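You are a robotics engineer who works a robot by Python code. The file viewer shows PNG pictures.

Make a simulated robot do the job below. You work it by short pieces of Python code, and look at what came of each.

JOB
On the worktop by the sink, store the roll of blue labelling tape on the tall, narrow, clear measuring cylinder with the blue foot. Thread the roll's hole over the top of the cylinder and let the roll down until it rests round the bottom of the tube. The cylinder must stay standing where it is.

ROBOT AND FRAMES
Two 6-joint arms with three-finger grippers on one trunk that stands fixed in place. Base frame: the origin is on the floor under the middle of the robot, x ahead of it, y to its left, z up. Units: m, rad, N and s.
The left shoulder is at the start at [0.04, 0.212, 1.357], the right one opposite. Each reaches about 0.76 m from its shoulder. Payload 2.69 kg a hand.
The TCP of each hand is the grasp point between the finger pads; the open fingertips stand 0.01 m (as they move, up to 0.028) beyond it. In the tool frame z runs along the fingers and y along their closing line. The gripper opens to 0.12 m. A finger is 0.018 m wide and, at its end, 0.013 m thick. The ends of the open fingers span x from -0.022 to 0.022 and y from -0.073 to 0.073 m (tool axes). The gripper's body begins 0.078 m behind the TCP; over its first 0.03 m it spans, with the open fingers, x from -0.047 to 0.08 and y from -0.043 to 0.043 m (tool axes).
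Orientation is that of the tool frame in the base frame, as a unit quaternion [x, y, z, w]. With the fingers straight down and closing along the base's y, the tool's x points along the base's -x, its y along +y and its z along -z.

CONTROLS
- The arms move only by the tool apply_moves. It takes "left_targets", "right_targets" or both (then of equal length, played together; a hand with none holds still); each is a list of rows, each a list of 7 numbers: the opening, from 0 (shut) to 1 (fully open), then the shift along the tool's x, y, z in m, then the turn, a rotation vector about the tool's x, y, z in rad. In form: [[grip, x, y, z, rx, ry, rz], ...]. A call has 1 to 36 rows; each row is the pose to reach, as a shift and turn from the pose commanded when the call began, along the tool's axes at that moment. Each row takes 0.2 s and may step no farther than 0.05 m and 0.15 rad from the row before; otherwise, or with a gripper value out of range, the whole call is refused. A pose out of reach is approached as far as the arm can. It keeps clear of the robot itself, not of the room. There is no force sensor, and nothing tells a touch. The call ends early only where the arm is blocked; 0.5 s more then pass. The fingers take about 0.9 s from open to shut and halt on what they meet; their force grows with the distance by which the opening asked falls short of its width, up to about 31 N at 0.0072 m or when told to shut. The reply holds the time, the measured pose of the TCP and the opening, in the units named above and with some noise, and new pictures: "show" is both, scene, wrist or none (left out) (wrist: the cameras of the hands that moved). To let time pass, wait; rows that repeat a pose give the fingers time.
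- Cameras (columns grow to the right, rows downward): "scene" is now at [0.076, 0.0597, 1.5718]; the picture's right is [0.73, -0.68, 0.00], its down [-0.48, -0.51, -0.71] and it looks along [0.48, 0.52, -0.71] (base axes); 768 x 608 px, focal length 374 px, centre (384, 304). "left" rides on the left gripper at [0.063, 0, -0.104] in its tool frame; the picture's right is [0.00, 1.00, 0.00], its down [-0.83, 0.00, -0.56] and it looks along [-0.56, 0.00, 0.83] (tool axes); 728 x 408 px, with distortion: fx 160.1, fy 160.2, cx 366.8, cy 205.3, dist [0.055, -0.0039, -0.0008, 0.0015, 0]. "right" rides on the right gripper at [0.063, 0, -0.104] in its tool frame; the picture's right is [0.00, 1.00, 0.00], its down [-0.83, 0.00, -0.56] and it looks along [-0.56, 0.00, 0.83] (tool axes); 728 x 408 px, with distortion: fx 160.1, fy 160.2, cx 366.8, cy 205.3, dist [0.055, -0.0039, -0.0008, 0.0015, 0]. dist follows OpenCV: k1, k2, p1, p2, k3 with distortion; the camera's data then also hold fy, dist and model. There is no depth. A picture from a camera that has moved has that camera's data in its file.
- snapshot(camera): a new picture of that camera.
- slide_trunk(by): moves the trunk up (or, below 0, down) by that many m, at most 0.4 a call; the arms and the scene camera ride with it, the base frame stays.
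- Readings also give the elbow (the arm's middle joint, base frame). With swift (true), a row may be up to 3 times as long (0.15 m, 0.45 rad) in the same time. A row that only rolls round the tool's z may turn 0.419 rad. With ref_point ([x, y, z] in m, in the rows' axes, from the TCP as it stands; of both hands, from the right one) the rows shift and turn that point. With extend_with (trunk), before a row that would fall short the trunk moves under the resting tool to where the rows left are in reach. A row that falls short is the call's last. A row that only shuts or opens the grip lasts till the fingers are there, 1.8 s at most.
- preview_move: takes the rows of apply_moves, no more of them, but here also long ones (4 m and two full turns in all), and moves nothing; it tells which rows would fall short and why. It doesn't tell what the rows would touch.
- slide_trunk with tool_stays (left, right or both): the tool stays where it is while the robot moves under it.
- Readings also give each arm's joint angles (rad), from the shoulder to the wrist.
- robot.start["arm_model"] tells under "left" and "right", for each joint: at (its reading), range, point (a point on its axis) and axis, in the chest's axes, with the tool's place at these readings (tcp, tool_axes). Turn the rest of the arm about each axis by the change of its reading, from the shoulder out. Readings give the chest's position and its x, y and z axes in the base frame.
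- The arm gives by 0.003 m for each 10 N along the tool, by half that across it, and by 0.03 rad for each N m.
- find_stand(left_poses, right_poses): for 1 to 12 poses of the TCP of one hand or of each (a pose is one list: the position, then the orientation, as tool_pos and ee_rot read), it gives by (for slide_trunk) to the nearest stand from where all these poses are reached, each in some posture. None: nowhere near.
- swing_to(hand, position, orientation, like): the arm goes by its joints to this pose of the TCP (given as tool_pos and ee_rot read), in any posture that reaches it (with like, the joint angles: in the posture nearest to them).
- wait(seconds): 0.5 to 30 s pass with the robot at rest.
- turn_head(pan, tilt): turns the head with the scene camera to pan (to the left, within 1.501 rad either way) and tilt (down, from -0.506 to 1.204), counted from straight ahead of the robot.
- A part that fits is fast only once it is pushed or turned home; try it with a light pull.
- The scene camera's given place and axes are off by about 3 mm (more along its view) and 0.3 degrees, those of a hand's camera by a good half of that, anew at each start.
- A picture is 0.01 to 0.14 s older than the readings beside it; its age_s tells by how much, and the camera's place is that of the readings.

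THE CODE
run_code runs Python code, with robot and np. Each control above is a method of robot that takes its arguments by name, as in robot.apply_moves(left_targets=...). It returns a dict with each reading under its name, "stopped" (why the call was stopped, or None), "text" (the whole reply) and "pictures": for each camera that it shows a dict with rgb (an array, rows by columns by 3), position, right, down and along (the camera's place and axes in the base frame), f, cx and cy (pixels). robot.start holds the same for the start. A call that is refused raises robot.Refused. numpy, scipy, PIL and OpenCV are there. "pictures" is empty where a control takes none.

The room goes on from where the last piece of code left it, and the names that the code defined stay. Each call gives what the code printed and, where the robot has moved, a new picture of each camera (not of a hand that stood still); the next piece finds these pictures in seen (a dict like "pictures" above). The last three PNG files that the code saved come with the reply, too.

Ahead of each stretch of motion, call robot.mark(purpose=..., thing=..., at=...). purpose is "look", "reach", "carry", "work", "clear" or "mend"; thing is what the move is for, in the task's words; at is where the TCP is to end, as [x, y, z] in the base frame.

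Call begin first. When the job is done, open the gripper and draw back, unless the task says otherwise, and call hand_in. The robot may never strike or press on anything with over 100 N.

Request:
begin()

```text
The code runs in /workdir/runs/start0.
time_s: 0.0
left_tool_pos: [0.3166, 0.4413, 1.3507]
left_ee_rot: [0.0, 1.0, 0.0, 0.001]
left_grip_width: 0.1198
left_joint angles: [-0.044, 2.347, 0.0, 1.562, 2.347, -1.531, -0.007]
left_elbow: [0.0769, 0.4211, 1.5601]
right_tool_pos: [0.5516, -0.2118, 1.1357]
right_ee_rot: [0.001, 1.0, 0.0, -0.001]
right_grip_width: 0.12
right_joint angles: [1.215, 0.0, 0.0, 0.794, 0.0, -2.011, 0.0]
right_elbow: [0.3228, -0.2123, 1.279]
trunk travel left (down, up): [-0.483, 0.014]
chest position: [0.0008, -0.0006, 1.3575]
chest axes: [[1.0, 0.0, -0.0002], [0.0, 1.0, -0.0002], [0.0002, 0.0002, 1.0]]
head pan, tilt: [0.819, 0.784]
at 0 s; pictures: scene, right, left
```

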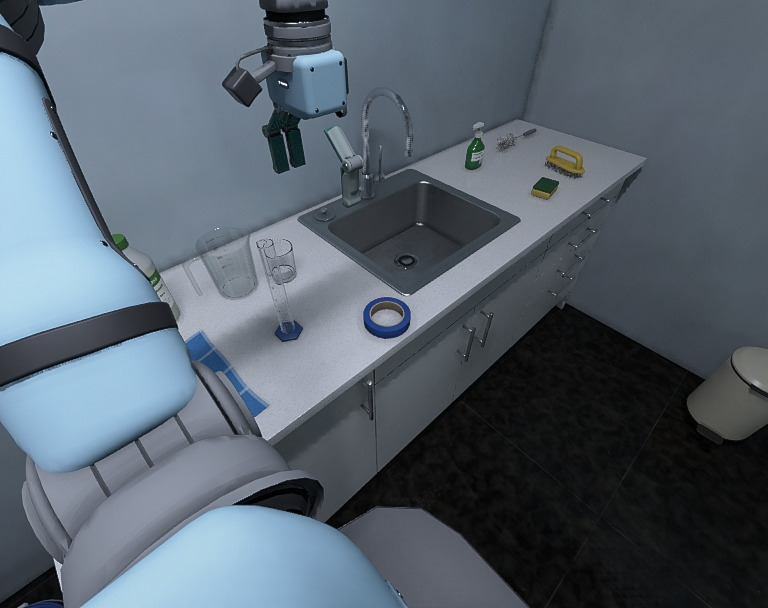

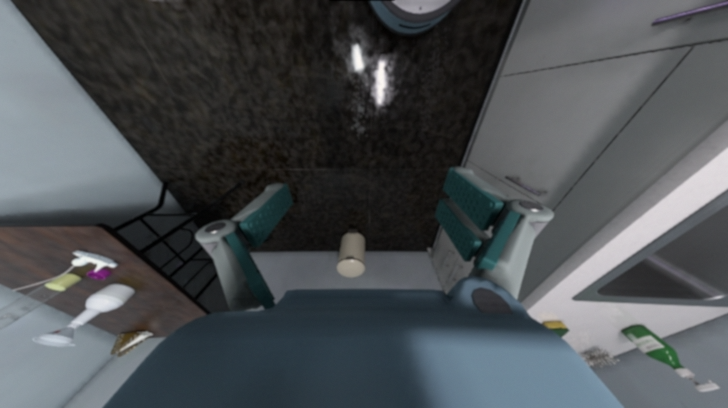

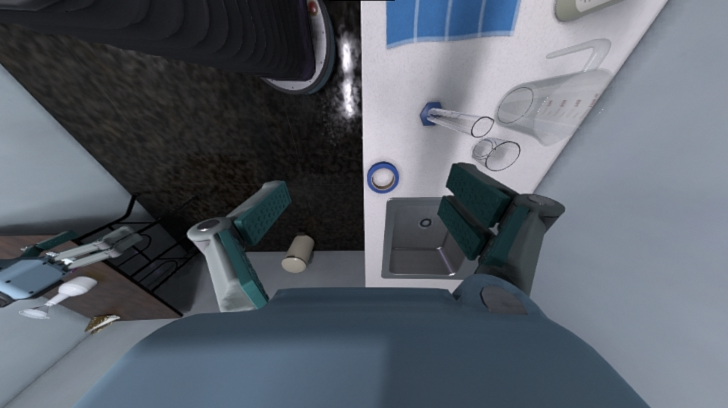

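```python
import cv2, json
from PIL import Image
S=robot.start
print(S.keys())
for k,v in S.items():
    if k not in('pictures','text'): print(k,v)
for c,p in S['pictures'].items():
    print(c,{k:v for k,v in p.items() if k!='rgb'})
def crop(p,x0,y0,x1,y1,s,name):
    im=Image.fromarray(p['rgb'] if isinstance(p,dict) else p).crop((x0,y0,x1,y1)).resize(((x1-x0)*s,(y1-y0)*s),Image.BICUBIC); im.save(name)
crop(S['pictures']['scene'],220,210,430,360,5,'a.png')
crop(S['pictures']['left'],350,70,550,210,6,'b.png')
```

```text
dict_keys(['stopped', 'text', 'time_s', 'left_tool_pos', 'left_ee_rot', 'left_grip_width', 'left_joint angles', 'left_elbow', 'right_tool_pos', 'right_ee_rot', 'right_grip_width', 'right_joint angles', 'right_elbow', 'trunk travel left (down, up)', 'chest position', 'chest axes', 'head pan, tilt', 'pictures', 'arm_model'])
stopped None
time_s 0.0
left_tool_pos [0.3166, 0.4413, 1.3507]
left_ee_rot [0.0, 1.0, 0.0, 0.001]
left_grip_width 0.1198
left_joint angles [-0.044, 2.347, 0.0, 1.562, 2.347, -1.531, -0.007]
left_elbow [0.0769, 0.4211, 1.5601]
right_tool_pos [0.5516, -0.2118, 1.1357]
right_ee_rot [0.001, 1.0, 0.0, -0.001]
right_grip_width 0.12
right_joint angles [1.215, 0.0, 0.0, 0.794, 0.0, -2.011, 0.0]
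right_elbow [0.3228, -0.2123, 1.279]
trunk travel left (down, up) [-0.483, 0.014]
chest position [0.0008, -0.0006, 1.3575]
chest axes [[1.0, 0.0, -0.0002], [0.0, 1.0, -0.0002], [0.0002, 0.0002, 1.0]]
head pan, tilt [0.819, 0.784]
arm_model {'left': {'at': [-0.04398, 2.34747, 0.0, 1.56207, 2.34799, -1.53118, -0.00628], 'range': [[-1.15192, 2.96706], [-0.40143, 2.56563], [0.0, 0.0], [0.03491, 2.51327], [-2.86234, 2.86234], [-2.00713, 2.00713], [-3.00197, 3.00197]], 'point': [[0.0397, 0.1472, 0.0001], [0.0397, 0.2118, 0.0001], [0.0425, 0.2745, 0.0617], [0.0765, 0.4209, 0.2042], [0.1535, 0.4411, 0.2208], [0.3158, 0.4421, 0.2146], [0.3159, 0.4421, 0.1596]], 'axis': [[0.0, -1.0, -0.0002], [0.999, 0.0, -0.0439], [0.0, 0.0, 0.0], [-0.0313, 0.701, -0.7124], [-0.9993, -0.0062, 0.0378], [0.0062, -1.0, 0.0], [-0.0018, 0.0, 1.0]], 'slides': [False, False, False, False, False, False, False], 'tcp': [0.3162, 0.4421, -0.0058], 'tool_axes': [[-1.0, 0.0, -0.0018], [0.0, 1.0, 0.0], [0.0018, 0.0, -1.0]]}, 'right': {'at': [1.2144, 0.0, 0.0, 0.79482, 0.0, -2.0101, -0.00017], 'range': [[-1.15192, 2.96706], [-0.40143, 2.56563], [0.0, 0.0], [0.03491, 2.51327], [-2.86234, 2.86234], [-2.00713, 2.00713], [-3.00197, 3.00197]], 'point': [[0.0397, -0.1476, 0.0001], [0.0397, -0.2123, 0.0001], [0.1222, -0.2123, -0.0306], [0.3241, -0.2123, -0.0762], [0.4051, -0.2123, -0.0688], [0.5522, -0.2123, 0.0002], [0.5521, -0.2123, -0.0548]], 'axis': [[0.0, -1.0, -0.0002], [-0.3487, 0.0002, -0.9372], [0.0, 0.0, 0.0], [-0.0001, -1.0, -0.0001], [0.9053, -0.0001, 0.4248], [0.0, -1.0, -0.0002], [-0.0005, 0.0002, -1.0]], 'slides': [False, False, False, False, False, False, False], 'tcp': [0.5521, -0.2123, -0.2202], 'tool_axes': [[-1.0, -0.0002, 0.0005], [-0.0002, 1.0, 0.0002], [-0.0005, 0.0002, -1.0]]}}
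scene {'position': array([0.076 , 0.0597, 1.5718]), 'right': array([ 0.7297, -0.6837,  0.    ]), 'down': array([-0.4825, -0.5149, -0.7085]), 'along': array([ 0.4844,  0.5171, -0.7057]), 'f': 373.8, 'cx': 384.0, 'cy': 304.0, 'age_s': 0.019}
right {'position': array([ 0.4882, -0.2112,  1.2408]), 'right': array([-5.2e-03,  1.0e+00, -3.0e-04]), 'down': array([0.8316, 0.0044, 0.5553]), 'along': array([ 0.5553,  0.0026, -0.8316]), 'f': 160.1, 'cx': 366.8, 'cy': 205.3, 'fy': 160.2, 'dist': array([ 0.055 , -0.0039, -0.0008,  0.0015,  0.    ]), 'model': 'radial', 'age_s': 0.023}
left {'position': array([0.2536, 0.4437, 1.4556]), 'right': array([ 3.8e-03,  1.0e+00, -2.0e-04]), 'down': array([ 0.8307, -0.0031,  0.5569]), 'along': array([ 0.5569, -0.0023, -0.8307]), 'f': 160.1, 'cx': 366.8, 'cy': 205.3, 'fy': 160.2, 'dist': array([ 0.055 , -0.0039, -0.0008,  0.0015,  0.    ]), 'model': 'radial', 'age_s': 0.019}
at 0 s; pictures: a.png, b.png
```

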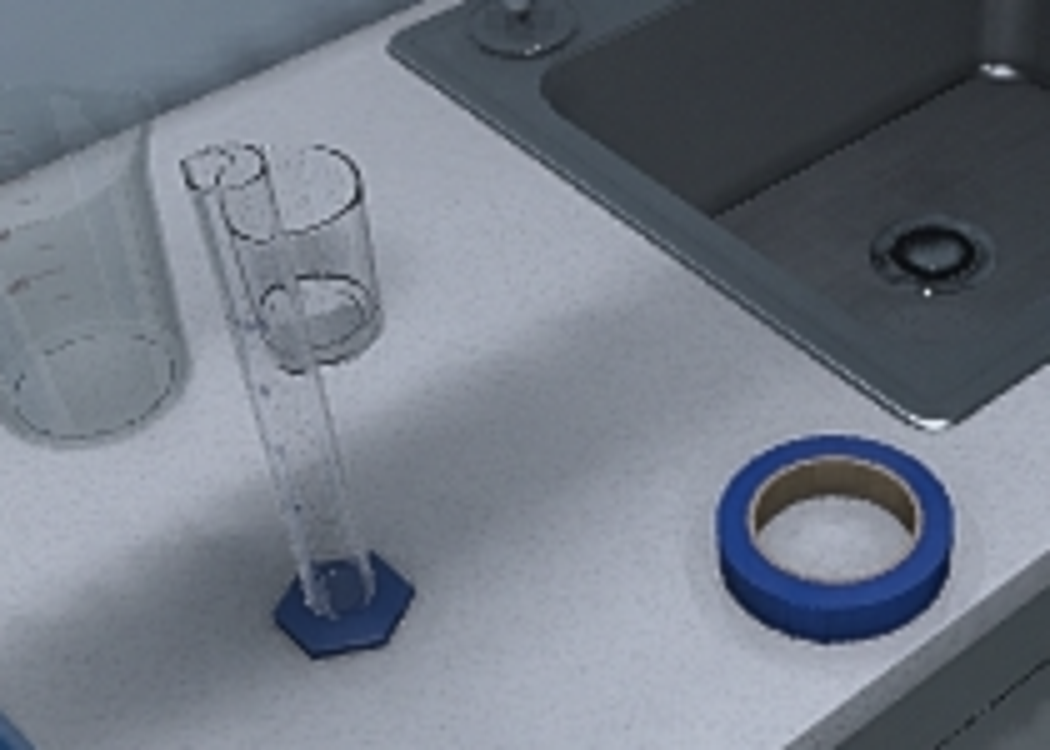

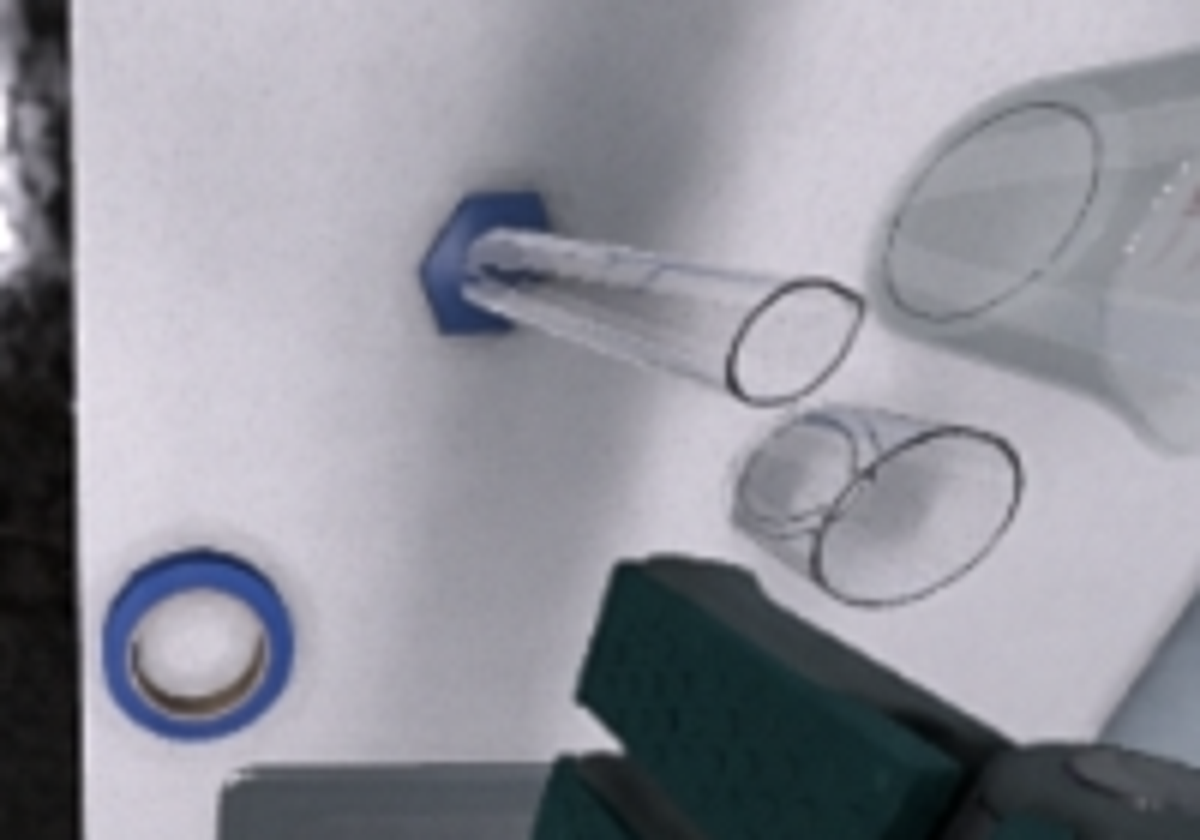

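```python
from scipy.spatial.transform import Rotation as R
from scipy.optimize import least_squares
np.set_printoptions(precision=4,suppress=True)
def KD(p):
    K=np.array([[p['f'],0,p['cx']],[0,p.get('fy',p['f']),p['cy']],[0,0,1.]]); D=np.array(p.get('dist',np.zeros(5)),float); return K,D
def CR(p):
    M=np.array([p['right'],p['down'],p['along']]); u,s,vt=np.linalg.svd(M); return u@vt
def ray(p,u,v):
    K,D=KD(p)
    x=cv2.undistortPointsIter(np.array([[[u,v]]],float),K,D,None,None,(3,100,1e-9))[0,0]
    d=CR(p).T@np.array([x[0],x[1],1]); return np.array(p['position']),d/np.linalg.norm(d)
def proj(p,P):
    K,D=KD(p); P=np.atleast_2d(P); Q=(P-p['position'])@CR(p).T
    return cv2.projectPoints(Q.astype(float),np.zeros(3),np.zeros(3),K,D)[0][:,0]
def tri(*rs):
    A=np.zeros((3,3));b=np.zeros(3)
    for o,d in rs:
        M=np.eye(3)-np.outer(d,d);A+=M;b+=M@o
    P=np.linalg.solve(A,b)
    return P,[np.linalg.norm(np.cross(P-o,d)) for o,d in rs]
def onz(p,u,v,z):
    o,d=ray(p,u,v); return o+d*(z-o[2])/d[2]
sc=S['pictures']['scene'];lf=S['pictures']['left']
A=lambda x,y:(220+x/5-.5,210+y/5-.5)
B=lambda x,y:(350+x/6-.5,70+y/6-.5)
print('roll top',tri(ray(sc,*A(836,518)),ray(lf,*B(198,653))))
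print('cyl top',tri(ray(sc,*A(227,167)),ray(lf,*B(792,343))))
print('cyl foot',tri(ray(sc,*A(345,602)),ray(lf,*B(490,263))))
print('glass top',tri(ray(sc,*A(292,192)),ray(lf,*B(917,517))))
print('sink corner',tri(ray(sc,*A(935,430)),ray(lf,*B(228,772))))
crop(sc,355,290,420,345,16,'a.png')
crop(sc,245,228,315,348,10,'b.png')
crop(lf,360,150,410,200,20,'c.png')
```

```text
roll top (array([0.4899, 0.4963, 0.9402]), [np.float64(0.003213692316558094), np.float64(0.003213692316558153)])
cyl top (array([0.3003, 0.6231, 1.1676]), [np.float64(0.003027737370077595), np.float64(0.003027737370077683)])
cyl foot (array([0.3001, 0.6236, 0.9249]), [np.float64(0.0030694836253849513), np.float64(0.0030694836253847553)])
glass top (array([0.3991, 0.8032, 1.0095]), [np.float64(0.006112929658706124), np.float64(0.006112929658706108)])
sink corner (array([0.5852, 0.5232, 0.9161]), [np.float64(0.0029927583555115302), np.float64(0.00299275835551164)])
at 0 s; pictures: a.png, b.png, c.png
```

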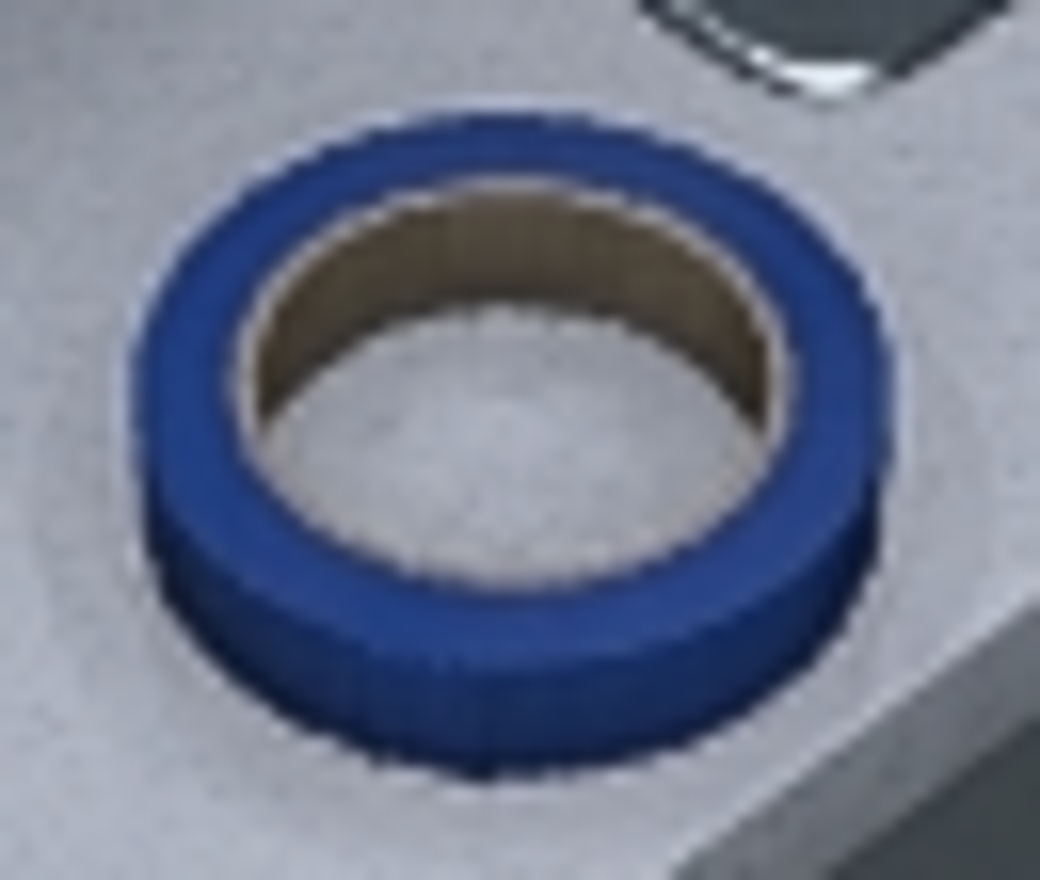

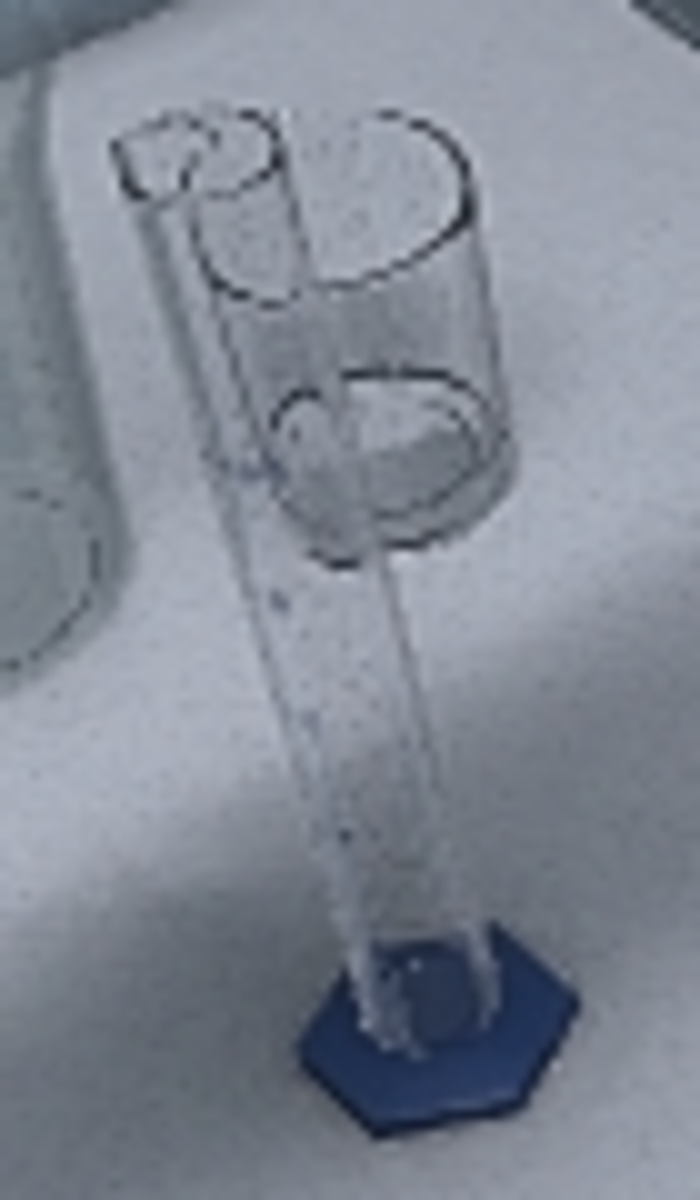

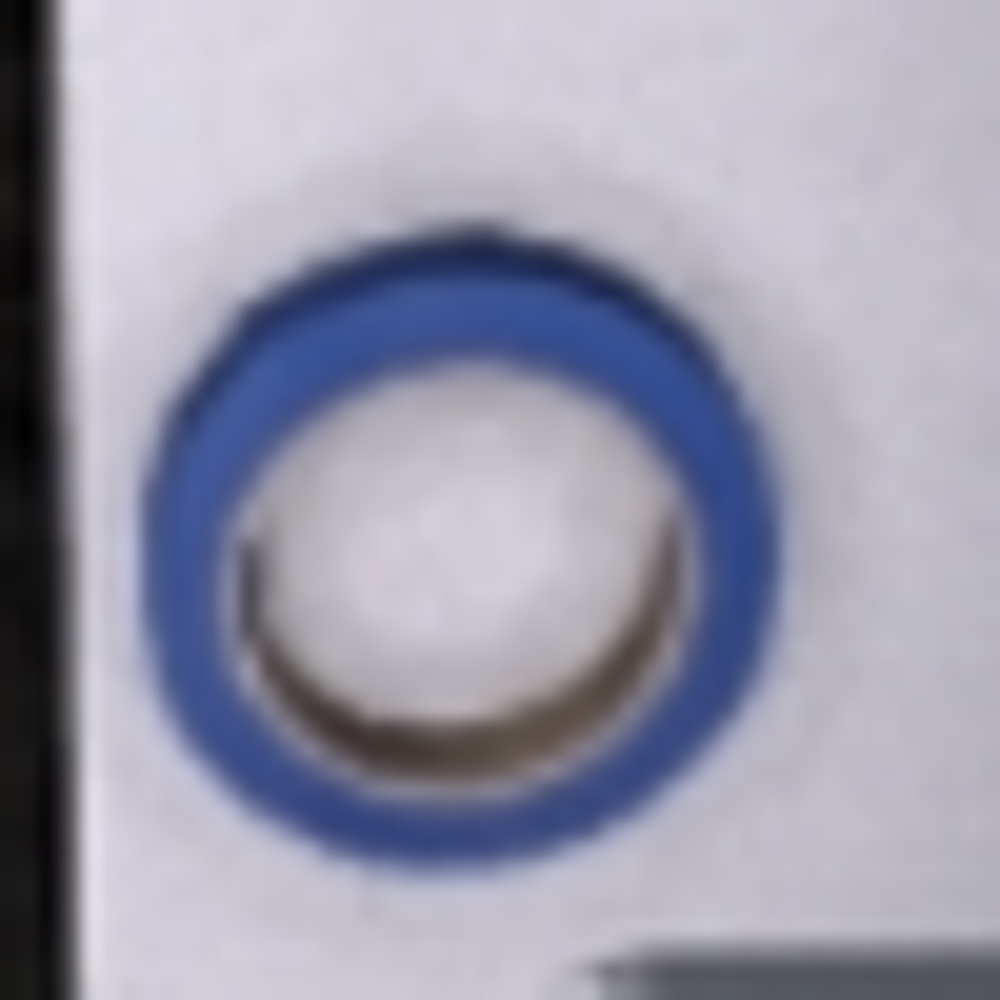

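```python
crop(sc,210,0,370,185,6,'a.png')
crop(lf,0,200,180,330,6,'b.png')
crop(lf,170,140,580,330,3,'c.png')
AM=S['arm_model']['left']
q0=np.array(AM['at']);rng=np.array(AM['range']);PT=np.array(AM['point']);AX=np.array(AM['axis'])
T0=np.array(AM['tool_axes']).T; tcp0=np.array(AM['tcp'])
chest=np.array(S['chest position'])
def fk(q,ch=None,pts=False):
    ch=chest if ch is None else ch
    Rm=np.eye(3);t=np.zeros(3);P=[]
    for i in range(7):
        P.append(Rm@PT[i]+t+ch)
        if i==2: continue
        Ri=R.from_rotvec(AX[i]/np.linalg.norm(AX[i])*(q[i]-q0[i])).as_matrix()
        t=Rm@(PT[i]-Ri@PT[i])+t; Rm=Rm@Ri
    out=(Rm@tcp0+t+ch,Rm@T0)
    return out+(np.array(P),) if pts else out
idx=[0,1,3,4,5,6]
def ik(p,Rt,qi,ch=None):
    def f(x):
        q=np.zeros(7);q[idx]=x;pp,RR=fk(q,ch)
        return np.r_[pp-p,0.3*R.from_matrix(RR@Rt.T).as_rotvec()]
    x0=np.clip(np.array(qi)[idx],rng[idx,0]+1e-4,rng[idx,1]-1e-4)
    r=least_squares(f,x0,bounds=(rng[idx,0],rng[idx,1]),max_nfev=60)
    q=np.zeros(7);q[idx]=r.x
    return q,np.linalg.norm(r.fun)
def ori(psi,th,camtop=True):
    psi,th=np.radians([psi,th])
    z=np.array([np.cos(psi)*np.cos(th),np.sin(psi)*np.cos(th),-np.sin(th)])
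    x=np.array([np.cos(psi)*np.sin(th),np.sin(psi)*np.sin(th),np.cos(th)])*(1 if camtop else -1)
    return np.c_[x,np.cross(z,x),z]
rs=np.random.RandomState(0)
def allik(p,Rt,n=12,ch=None):
    sol=[]
    for k in range(n):
        q,e=ik(p,Rt,rs.uniform(rng[:,0],rng[:,1]),ch)
        if e<1e-3 and not any(np.abs(q-s).max()<.05 for s in sol): sol.append(q)
    return sol
for psi in (30,50,70,90,110):
    for nm,p in (('pick',[.49,.496,.943]),('top',[.30,.623,1.22]),('bot',[.30,.623,.943])):
        print(psi,nm,[np.round(s[idx],2).tolist() for s in allik(np.array(p),ori(psi,28))])
```

```text
30 pick [[0.1, 0.51, 1.29, -0.26, -0.5, -2.25]]
30 top []
30 bot [[-0.62, 1.0, 1.35, 2.0, 0.32, 2.46], [-0.62, 1.0, 1.35, -1.14, -0.32, -0.69]]
50 pick [[0.24, 0.34, 1.22, 2.5, 0.81, 1.21], [0.24, 0.34, 1.22, -0.65, -0.81, -1.93]]
50 top []
50 bot [[-0.49, 0.89, 1.5, -0.5, -0.7, -1.31], [-0.49, 0.89, 1.5, 2.64, 0.7, 1.83]]
70 pick [[0.48, 0.22, 0.9, -0.91, -1.06, -1.64], [0.48, 0.22, 0.9, 2.23, 1.06, 1.5]]
70 top []
70 bot [[-0.25, 0.73, 1.48, 2.72, 1.07, 1.68], [-0.25, 0.73, 1.48, -0.43, -1.07, -1.46]]
90 pick []
90 top [[-0.31, 1.78, 1.99, 0.69, -1.75, -1.03], [0.05, 1.36, 1.99, 0.3, -1.99, -1.49]]
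90 bot [[0.03, 0.6, 1.29, -0.5, -1.34, -1.47], [0.03, 0.6, 1.29, 2.64, 1.34, 1.68]]
110 pick []
110 top [[-0.72, 2.26, 1.67, -1.87, 1.52, 2.45]]
110 bot [[0.36, 0.51, 0.88, 2.54, 1.47, 1.8], [0.36, 0.51, 0.88, -0.6, -1.47, -1.34]]
at 0 s; pictures: a.png, b.png, c.png
```

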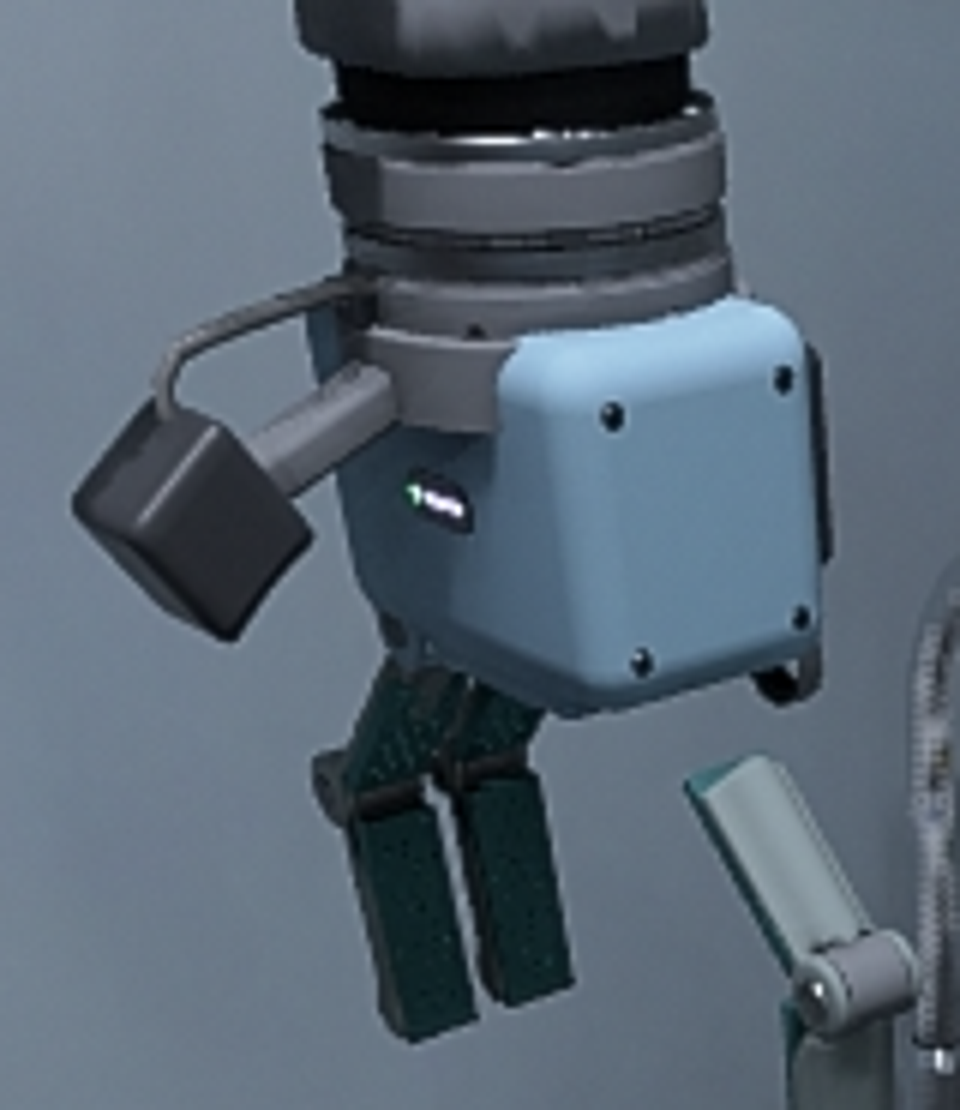

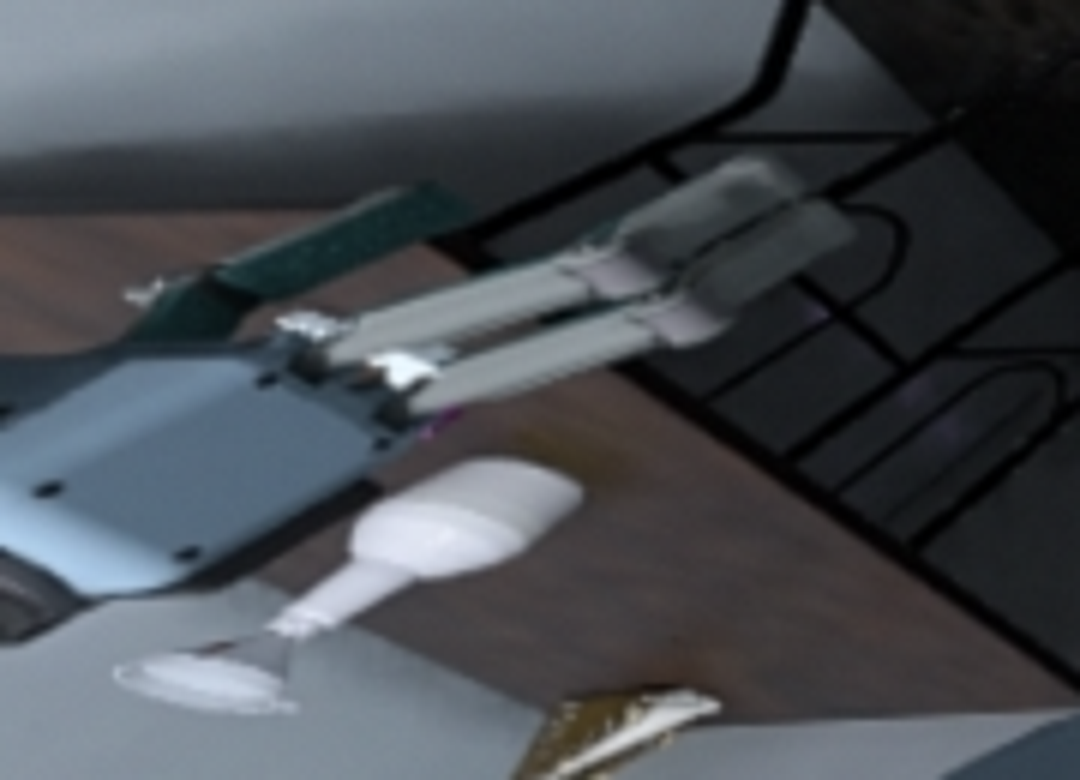

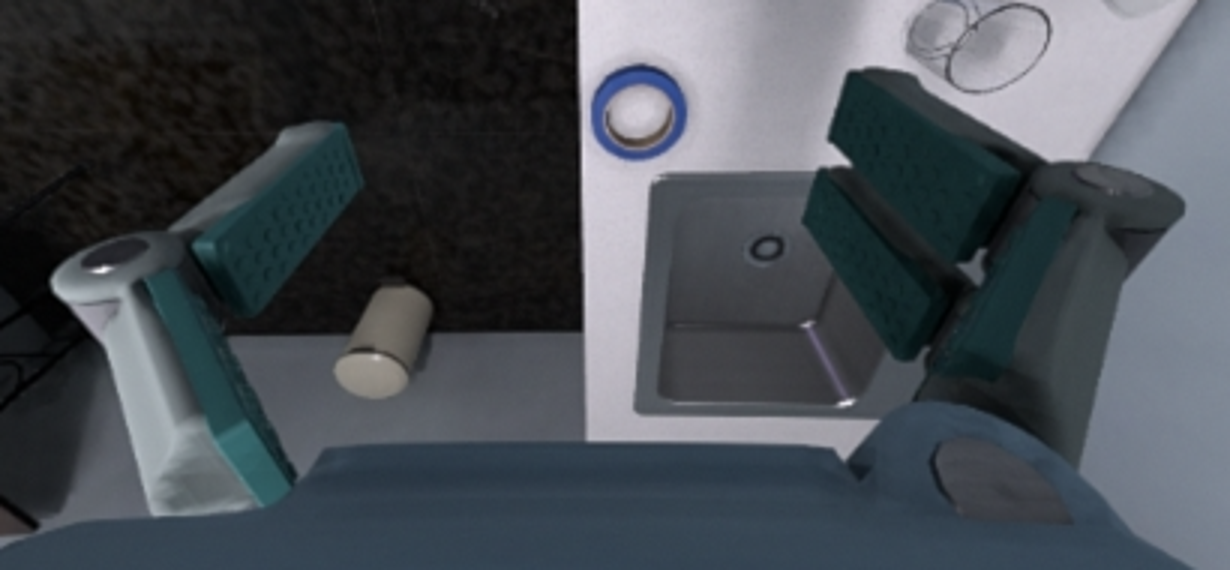

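```python
import time
t=time.time()
for psi in (50,70,80,90,100,110,120,130):
    for z in (1.21,1.13,1.04):
        print(psi,z,[np.round(s[idx],2).tolist() for s in allik(np.array([.30,.623,z]),ori(psi,28),n=14)])
print(time.time()-t)
```

```text
50 1.21 []
50 1.13 []
50 1.04 []
70 1.21 []
70 1.13 []
70 1.04 [[-0.44, 1.11, 1.85, -0.1, -1.35, -1.34]]
80 1.21 []
80 1.13 [[-0.57, 1.64, 1.99, 0.39, -1.57, -0.95], [-0.44, 1.5, 1.99, 0.3, -1.63, -1.11], [-0.44, 1.5, 1.99, -2.84, 1.63, 2.03], [-0.57, 1.64, 1.99, -2.75, 1.57, 2.19]]
80 1.04 [[-0.22, 0.94, 1.78, -0.17, -1.52, -1.49]]
90 1.21 [[-0.37, 1.81, 1.98, 0.69, -1.72, -0.98], [0.03, 1.33, 1.98, 0.27, -1.98, -1.49], [-0.37, 1.81, 1.98, -2.45, 1.72, 2.16]]
90 1.13 [[-0.86, 2.06, 1.88, 0.76, -1.43, -0.54], [-0.03, 1.08, 1.88, 0.0, -1.87, -1.54]]
90 1.04 [[-0.04, 0.82, 1.67, -0.26, -1.65, -1.56]]
100 1.21 [[-0.61, 2.11, 1.84, -2.12, 1.56, 2.42], [-0.61, 2.11, 1.84, 1.02, -1.56, -0.72]]
100 1.13 [[-0.97, 2.23, 1.74, 1.05, -1.35, -0.47], [0.17, 0.91, 1.74, -0.21, -1.97, -1.68], [-0.97, 2.23, 1.74, -2.1, 1.35, 2.68]]
100 1.04 [[0.12, 0.73, 1.53, 2.77, 1.74, 1.56], [0.12, 0.73, 1.53, -0.37, -1.74, -1.58]]
110 1.21 [[-0.75, 2.26, 1.67, -1.87, 1.5, 2.47]]
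110 1.13 [[-1.06, 2.35, 1.57, -1.83, 1.3, 2.65], [-1.06, 2.35, 1.57, 1.31, -1.3, -0.49]]
110 1.04 [[0.28, 0.66, 1.34, 2.68, 1.8, 1.58], [0.28, 0.66, 1.34, -0.46, -1.8, -1.56]]
120 1.21 [[-0.88, 2.36, 1.47, 1.5, -1.48, -0.7]]
120 1.13 []
120 1.04 [[0.45, 0.61, 1.11, 2.61, 1.83, 1.64]]
130 1.21 [[-1.0, 2.42, 1.23, 1.7, -1.52, -0.77], [-1.0, 2.42, 1.23, -1.44, 1.52, 2.38]]
130 1.13 []
130 1.04 [[0.64, 0.58, 0.79, 2.54, 1.82, 1.75], [0.64, 0.58, 0.79, -0.6, -1.82, -1.39]]
8.12806487083435
at 0 s; pictures: none, as the robot has not moved
```

```python
qs=np.array(S['left_joint angles'])
for dz in (-0.2,-0.3,-0.4):
    ch=chest+[0,0,dz]
    print('trunk',dz)
    for psi in (50,65,80,95):
        q,e=ik(np.array([.49,.496,.943]),ori(psi,28),[-.6,2.1,0,1.8,1.0,-1.5,-.7],ch)
        print('  pick',psi,np.round(q[idx],2),round(e,4),fk(q,ch,True)[2][3].round(2))
    for psi in (90,100,110):
        for z in (.943,1.08,1.22):
            q,e=ik(np.array([.30,.623,z]),ori(psi,28),[-.6,2.1,0,1.8,1.0,-1.5,-.7],ch)
            print('  cyl',psi,z,np.round(q[idx],2),round(e,4),fk(q,ch,True)[2][3].round(2))
print('family A')
ch=chest+[0,0,.012]
for th in (22,28):
  for psi in (84,87,90,93):
    q,e=ik(np.array([.30,.623,1.21]),ori(psi,th),[0.03,1.2,0,1.98,.27,-1.9,-1.5],ch)
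    print(th,psi,np.round(q[idx],2),round(e,4),fk(q,ch,True)[2][3].round(2))
```

```text
trunk -0.2
  pick 50 [-1.01  2.57  1.85  0.54 -1.02 -0.41] 0.0031 [0.26 0.37 1.27]
  pick 65 [-0.98  2.57  1.8   0.75 -1.02 -0.43] 0.0416 [0.26 0.37 1.27]
  pick 80 [-0.97  2.57  1.73  0.99 -1.02 -0.48] 0.0778 [0.26 0.37 1.27]
  pick 95 [-0.98  2.57  1.62  1.26 -1.04 -0.56] 0.1105 [0.26 0.37 1.27]
  cyl 90 0.943 [-0.78  2.02  1.91  0.75 -1.47 -0.61] 0.0 [0.15 0.48 1.23]
  cyl 90 1.08 [-0.06  1.76  1.99  0.72 -1.86 -1.24] 0.0 [0.07 0.5  1.21]
  cyl 90 1.22 [ 0.05  2.19  1.8   1.12 -1.69 -1.41] 0.0 [0.06 0.45 1.33]
  cyl 100 0.943 [-0.91  2.21  1.76  1.04 -1.39 -0.51] 0.0 [0.2  0.45 1.24]
  cyl 100 1.08 [-0.36  2.1   1.85  1.05 -1.69 -0.93] 0.0 [0.12 0.46 1.29]
  cyl 100 1.22 [-0.14  2.32  1.66  1.27 -1.69 -1.29] 0.0 [0.09 0.43 1.35]
  cyl 110 0.943 [-1.01  2.33  1.59  1.3  -1.34 -0.52] 0.0 [0.23 0.42 1.24]
  cyl 110 1.08 [-0.53  2.26  1.68  1.28 -1.62 -0.85] 0.0 [0.16 0.44 1.3 ]
  cyl 110 1.22 [-0.3   2.41  1.48  1.4  -1.71 -1.23] 0.0 [0.13 0.41 1.36]
trunk -0.3
  pick 50 [-0.67  2.53  1.93  0.74 -0.98 -0.73] 0.0 [0.21 0.38 1.23]
  pick 65 [-0.7   2.57  1.86  0.94 -1.03 -0.71] 0.0333 [0.22 0.37 1.23]
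  pick 80 [-0.71  2.57  1.78  1.13 -1.08 -0.73] 0.0706 [0.22 0.37 1.23]
  pick 95 [-0.74  2.57  1.66  1.34 -1.14 -0.76] 0.1046 [0.23 0.37 1.22]
  cyl 90 0.943 [-0.19  1.74  1.99  0.67 -1.82 -1.14] 0.0 [0.08 0.5  1.1 ]
  cyl 90 1.08 [ 0.03  2.06  1.88  1.01 -1.76 -1.34] 0.0 [0.06 0.47 1.2 ]
  cyl 90 1.22 [ 0.02  2.45  1.49  1.37 -1.56 -1.66] 0.0 [0.06 0.4  1.28]
  cyl 100 0.943 [-0.48  2.09  1.85  1.03 -1.63 -0.83] 0.0 [0.13 0.47 1.17]
  cyl 100 1.08 [-0.17  2.24  1.74  1.2  -1.71 -1.18] 0.0 [0.1  0.44 1.23]
  cyl 100 1.22 [-0.14  2.51  1.34  1.44 -1.63 -1.6 ] 0.0 [0.1  0.38 1.29]
  cyl 110 0.943 [-0.64  2.25  1.68  1.27 -1.56 -0.75] 0.0 [0.17 0.44 1.19]
  cyl 110 1.08 [-0.34  2.35  1.57  1.36 -1.7  -1.11] 0.0 [0.13 0.42 1.24]
  cyl 110 1.22 [-0.3   2.56  1.14  1.5  -1.71 -1.58] 0.0 [0.14 0.37 1.28]
trunk -0.4
  pick 50 [-0.4   2.56  1.87  1.05 -0.91 -1.1 ] 0.0 [0.16 0.37 1.17]
  pick 65 [-0.44  2.57  1.83  1.14 -1.02 -1.04] 0.0393 [0.17 0.37 1.17]
  pick 80 [-0.48  2.57  1.75  1.26 -1.12 -1.  ] 0.077 [0.18 0.37 1.16]
  pick 95 [-0.53  2.57  1.64  1.4  -1.22 -0.97] 0.1118 [0.19 0.37 1.16]
  cyl 90 0.943 [ 0.01  1.94  1.94  0.9  -1.81 -1.3 ] 0.0 [0.07 0.48 1.07]
  cyl 90 1.08 [ 0.04  2.35  1.63  1.27 -1.61 -1.55] 0.0 [0.06 0.42 1.17]
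  cyl 90 1.22 [-0.03  2.57  1.13  1.49 -1.49 -1.98] 0.0261 [0.07 0.37 1.2 ]
  cyl 100 0.943 [-0.22  2.17  1.8   1.13 -1.72 -1.09] 0.0 [0.1  0.45 1.11]
  cyl 100 1.08 [-0.12  2.44  1.49  1.37 -1.65 -1.46] 0.0 [0.1  0.4  1.18]
  cyl 100 1.22 [-0.12  2.57  1.07  1.45 -1.57 -1.89] 0.0412 [0.1  0.37 1.2 ]
  cyl 110 0.943 [-0.39  2.3   1.62  1.32 -1.69 -1.01] 0.0 [0.14 0.43 1.13]
  cyl 110 1.08 [-0.28  2.5   1.3   1.46 -1.71 -1.43] 0.0 [0.13 0.39 1.18]
  cyl 110 1.22 [-0.23  2.57  0.96  1.43 -1.66 -1.83] 0.0551 [0.12 0.37 1.19]
family A
22 84 [-0.31  1.57  2.05  0.34 -1.82 -1.15] 0.002 [0.07 0.5  1.36]
22 87 [-0.1   1.32  2.02  0.14 -1.93 -1.44] 0.0 [0.06 0.5  1.29]
22 90 [ 0.02  1.19  1.98  0.01 -1.99 -1.59] 0.0 [0.07 0.48 1.26]
22 93 [ 0.1   1.11  1.93 -0.09 -2.01 -1.67] 0.0042 [0.08 0.47 1.24]
28 84 [-0.23  1.57  2.02  0.46 -1.79 -1.22] 0.0081 [0.07 0.5  1.36]
28 87 [-0.22  1.57  2.01  0.48 -1.81 -1.2 ] 0.0004 [0.07 0.5  1.36]
28 90 [ 0.02  1.3   1.97  0.24 -1.97 -1.49] 0.0 [0.07 0.49 1.29]
28 93 [ 0.08  1.23  1.93  0.16 -2.01 -1.57] 0.0043 [0.08 0.49 1.27]
at 0 s; pictures: none, as the robot has not moved
```

```python
def pose(r): return np.array(r['left_tool_pos']),R.from_quat(r['left_ee_rot']).as_matrix()
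p0,R0=pose(S)
print('cam in tool',R0.T@(lf['position']-p0),R0.T@lf['along'],R0.T@lf['right'])
def ony(p,pp,RR,u,v,y):
    o,d=ray(p,u,v);o=RR.T@(o-pp);d=RR.T@d
    return o+d*(y-o[1])/d[1]
C=lambda x,y:(170+x/3-.5,140+y/3-.5)
for nm,x,y,Y in [('s tip top',345,124,-.06),('s tip low',364,184,-.06),('s base top',212,243,-.06),('s base low',255,312,-.06),('u tip top',848,73,.06),('u tip low',828,140,.06),('u base top',1003,180,.06),('u base low',968,258,.06),('l tip top',818,170,.06),('l tip low',802,220,.06),('l base top',940,295,.06),('l base low',908,360,.06)]:
    print(nm,ony(lf,p0,R0,*C(x,y),Y))
crop(lf,230,165,310,255,11,'a.png')
crop(lf,425,150,525,270,8,'b.png')
for dz in (-.18,-.22,-.26):
  for psi in (10,20,30,40):
    ch=chest+[0,0,dz]
    q,e=ik(np.array([.49,.496,.943]),ori(psi,28),[-.6,2.1,0,1.8,1.0,-1.5,-.7],ch)
    print(dz,'  pick',psi,np.round(q[idx],2),round(e,4),fk(q,ch,True)[2][3].round(2))
```

```text
cam in tool [ 0.0628  0.0024 -0.105 ] [-0.5552 -0.0023  0.8318] [-0.0038  1.      0.0002]
s tip top [ 0.0103 -0.06    0.0071]
s tip low [-0.0073 -0.06    0.0069]
s base top [ 0.0119 -0.06   -0.042 ]
s base low [-0.0049 -0.06   -0.0413]
u tip top [0.0245 0.06   0.0026]
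u tip low [0.0079 0.06   0.0022]
u base top [ 0.0256  0.06   -0.0453]
u base low [ 0.0124  0.06   -0.0467]
l tip top [-0.0008  0.06    0.0025]
l tip low [-0.017  0.06   0.003]
l base top [ 0.0034  0.06   -0.0456]
l base low [-0.0126  0.06   -0.0462]
-0.18   pick 10 [-0.86  1.98  1.77 -0.52 -0.55 -0.55] 0.0 [0.15 0.48 1.23]
-0.18   pick 20 [-0.92  2.12  1.84 -0.24 -0.77 -0.57] 0.0 [0.18 0.46 1.25]
-0.18   pick 30 [-0.99  2.29  1.87  0.   -0.93 -0.49] 0.0 [0.22 0.43 1.26]
-0.18   pick 40 [-1.04  2.45  1.86  0.26 -1.01 -0.4 ] 0.0 [0.25 0.4  1.27]
-0.22   pick 10 [-0.58  1.82  1.83 -0.1  -0.43 -1.14] 0.0 [0.1  0.5  1.18]
-0.22   pick 20 [-0.7   2.01  1.91 -0.05 -0.69 -0.89] 0.0 [0.14 0.48 1.21]
-0.22   pick 30 [-0.8   2.21  1.94  0.11 -0.88 -0.7 ] 0.0 [0.19 0.45 1.24]
-0.22   pick 40 [-0.88  2.4   1.93  0.33 -0.99 -0.55] 0.0 [0.22 0.41 1.25]
-0.26   pick 10 [-0.2   1.57  1.87  0.61 -0.54 -2.07] 0.0016 [0.07 0.5  1.09]
-0.26   pick 20 [-0.48  1.91  1.95  0.22 -0.67 -1.26] 0.0 [0.11 0.49 1.17]
-0.26   pick 30 [-0.62  2.15  1.98  0.25 -0.85 -0.92] 0.0 [0.16 0.46 1.21]
-0.26   pick 40 [-0.72  2.36  1.97  0.42 -0.96 -0.71] 0.0 [0.2  0.42 1.23]
at 0 s; pictures: a.png, b.png
```

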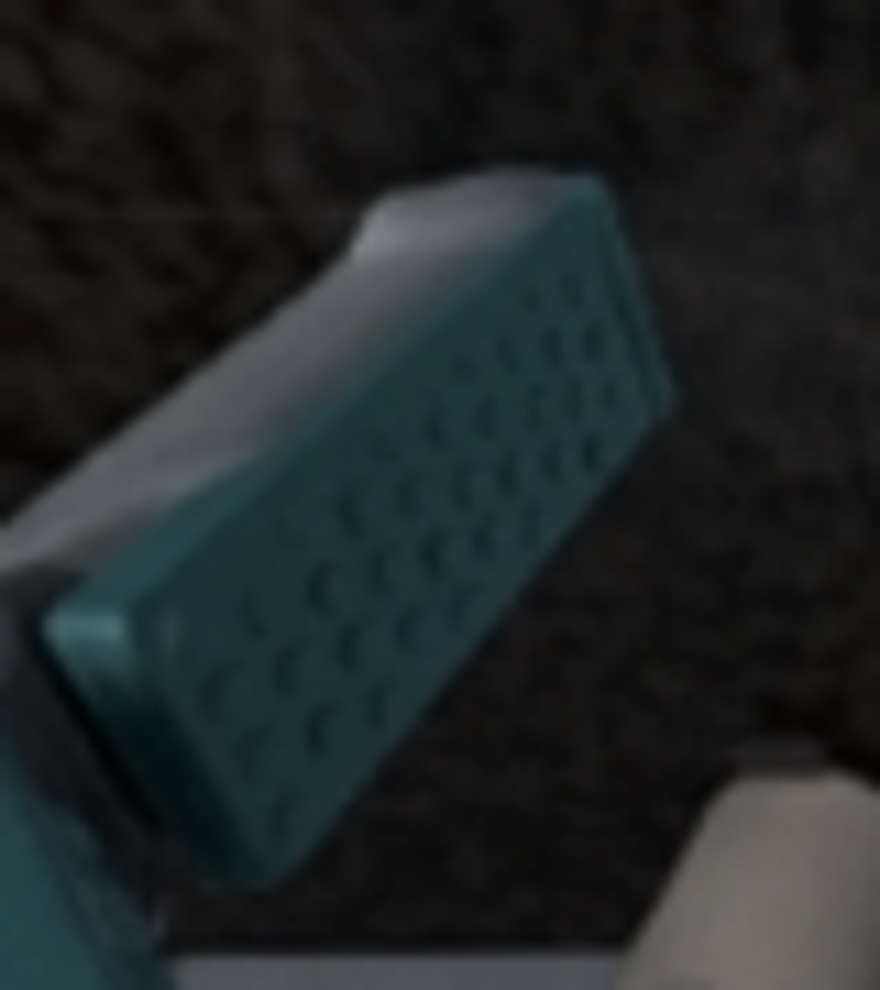

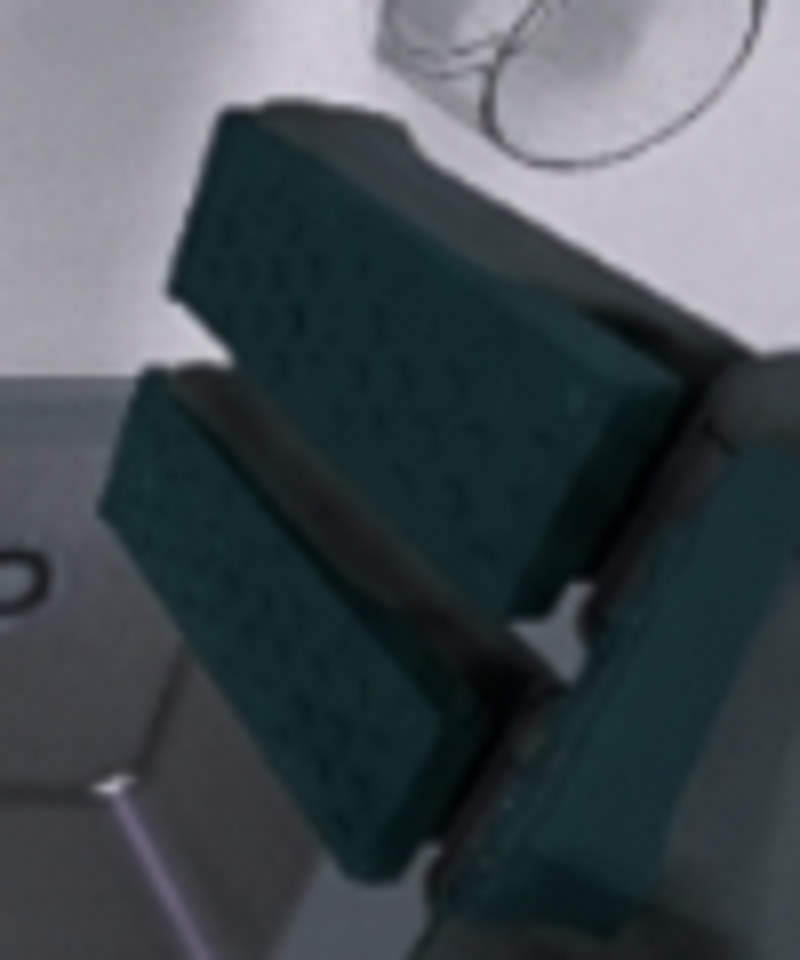

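```python
from scipy.spatial.transform import Slerp
def rows_from(poses,pc,Rc,grip):
    g=grip if hasattr(grip,'__len__') else [grip]*len(poses)
    return [[float(gg)]+(Rc.T@(p-pc)).tolist()+R.from_matrix(Rc.T@Rm).as_rotvec().tolist() for gg,(p,Rm) in zip(g,poses)]
def ease(n,k=0.25):
    t=np.linspace(0,1,1001); v=np.minimum(1,np.minimum(t,1-t)/k); s=np.cumsum(v); s=(s-s[0])/(s[-1]-s[0])
    return np.interp(np.arange(1,n+1)/n,t,s)
def check(poses,q,ch,pr=2):
    pp=None
    for i,(p,Rm) in enumerate(poses):
        qn,e=ik(p,Rm,q,ch); P=fk(qn,ch,True)[2]
        st=(np.linalg.norm(p-pp[0]),R.from_matrix(pp[1].T@Rm).magnitude()) if pp else (0,0)
        if i%pr==0 or i==len(poses)-1 or e>1e-3: print(i,p.round(3),np.round(qn[idx],2),'e%.4f dq%.2f'%(e,np.abs(qn-q).max()),'elb',P[3].round(2),'wr',P[5].round(2),np.round(st,3))
        q=qn;pp=(p,Rm)
    return q
TH=28;DZ=-0.22
Rg=ori(30,TH)
g0=np.array([.49,.496,.943])
pre=g0-0.06*Rg[:,2]+[0,0,.015]
hi=pre-[0,0,DZ]
qh,e=ik(hi,Rg,[-.8,2.2,0,1.9,.1,-.9,-.7]);print(qh,e)
n=26
print('cartesian')
sl=Slerp([0,1],R.from_matrix([R0,Rg]))
P1=[(p0+(hi-p0)*s,sl(s).as_matrix()) for s in ease(n,.2)]
check(P1,qs,chest,3)
print('joint')
P2=[fk(qs+(qh-qs)*s) for s in ease(n,.2)]
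check(P2,qs,chest,3)
```

```text
[-0.424   1.8885  0.      2.2269  0.2823 -1.0802 -1.2051] 2.2013803402712224e-11
cartesian
0 [0.317 0.441 1.35 ] [-0.05  2.35  1.57  2.34 -1.53 -0.01] e0.0000 dq0.01 elb [0.08 0.42 1.56] wr [0.32 0.44 1.57] [0 0]
3 [0.326 0.443 1.34 ] [-0.1   2.4   1.61  2.29 -1.46 -0.13] e0.0000 dq0.05 elb [0.09 0.41 1.57] wr [0.33 0.42 1.56] [0.006 0.088]
6 [0.344 0.447 1.32 ] [-0.18  2.49  1.73  2.16 -1.31 -0.3 ] e0.0000 dq0.05 elb [0.11 0.39 1.58] wr [0.34 0.38 1.53] [0.009 0.13 ]
9 [0.362 0.451 1.299] [-0.24  2.55  1.88  1.94 -1.16 -0.4 ] e0.0000 dq0.08 elb [0.13 0.37 1.59] wr [0.35 0.35 1.49] [0.009 0.13 ]
12 [0.38  0.455 1.278] [-0.3   2.57  2.04  1.61 -1.05 -0.4 ] e0.0000 dq0.12 elb [0.14 0.37 1.58] wr [0.34 0.33 1.45] [0.009 0.13 ]
15 [0.399 0.459 1.257] [-0.37  2.5   2.17  1.19 -1.05 -0.4 ] e0.0000 dq0.14 elb [0.15 0.39 1.57] wr [0.32 0.32 1.41] [0.009 0.13 ]
18 [0.417 0.464 1.237] [-0.44  2.34  2.26  0.77 -1.14 -0.54] e0.0000 dq0.14 elb [0.15 0.42 1.53] wr [0.3  0.33 1.36] [0.009 0.13 ]
21 [0.435 0.467 1.217] [-0.46  2.07  2.26  0.42 -1.15 -0.91] e0.0000 dq0.14 elb [0.13 0.47 1.47] wr [0.28 0.35 1.33] [0.008 0.112]
24 [0.444 0.469 1.207] [-0.43  1.9   2.23  0.29 -1.09 -1.18] e0.0000 dq0.06 elb [0.11 0.49 1.43] wr [0.28 0.37 1.31] [0.003 0.037]
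25 [0.444 0.47  1.206] [-0.42  1.89  2.23  0.28 -1.08 -1.21] e0.0000 dq0.02 elb [0.1  0.49 1.43] wr [0.28 0.37 1.31] [0.001 0.012]
joint
0 [0.317 0.443 1.35 ] [-0.05  2.34  1.57  2.34 -1.53 -0.01] e0.0000 dq0.01 elb [0.08 0.42 1.56] wr [0.32 0.44 1.57] [0 0]
3 [0.318 0.466 1.329] [-0.07  2.31  1.61  2.19 -1.5  -0.1 ] e0.0000 dq0.07 elb [0.08 0.43 1.55] wr [0.32 0.44 1.55] [0.014 0.08 ]
6 [0.323 0.507 1.296] [-0.12  2.25  1.7   1.91 -1.44 -0.26] e0.0000 dq0.10 elb [0.09 0.44 1.54] wr [0.33 0.44 1.5 ] [0.017 0.125]
9 [0.337 0.538 1.269] [-0.18  2.18  1.8   1.61 -1.37 -0.43] e0.0000 dq0.10 elb [0.1  0.45 1.52] wr [0.33 0.43 1.46] [0.013 0.13 ]
12 [0.359 0.554 1.249] [-0.23  2.12  1.89  1.31 -1.31 -0.61] e0.0000 dq0.10 elb [0.1  0.46 1.5 ] wr [0.33 0.42 1.42] [0.011 0.134]
15 [0.386 0.552 1.232] [-0.29  2.05  1.99  1.02 -1.24 -0.78] e0.0000 dq0.10 elb [0.11 0.47 1.48] wr [0.32 0.41 1.38] [0.011 0.135]
18 [0.414 0.531 1.218] [-0.34  1.99  2.09  0.72 -1.18 -0.95] e0.0000 dq0.10 elb [0.11 0.48 1.46] wr [0.3  0.39 1.35] [0.013 0.134]
21 [0.436 0.495 1.209] [-0.4   1.92  2.18  0.43 -1.11 -1.12] e0.0000 dq0.09 elb [0.11 0.49 1.44] wr [0.29 0.38 1.32] [0.014 0.114]
24 [0.444 0.471 1.206] [-0.42  1.89  2.22  0.29 -1.08 -1.2 ] e0.0000 dq0.03 elb [0.1  0.49 1.43] wr [0.28 0.37 1.31] [0.005 0.037]
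25 [0.444 0.47  1.206] [-0.42  1.89  2.23  0.28 -1.08 -1.21] e0.0000 dq0.01 elb [0.1  0.49 1.43] wr [0.28 0.37 1.31] [0.002 0.012]
at 0 s; pictures: none, as the robot has not moved
```

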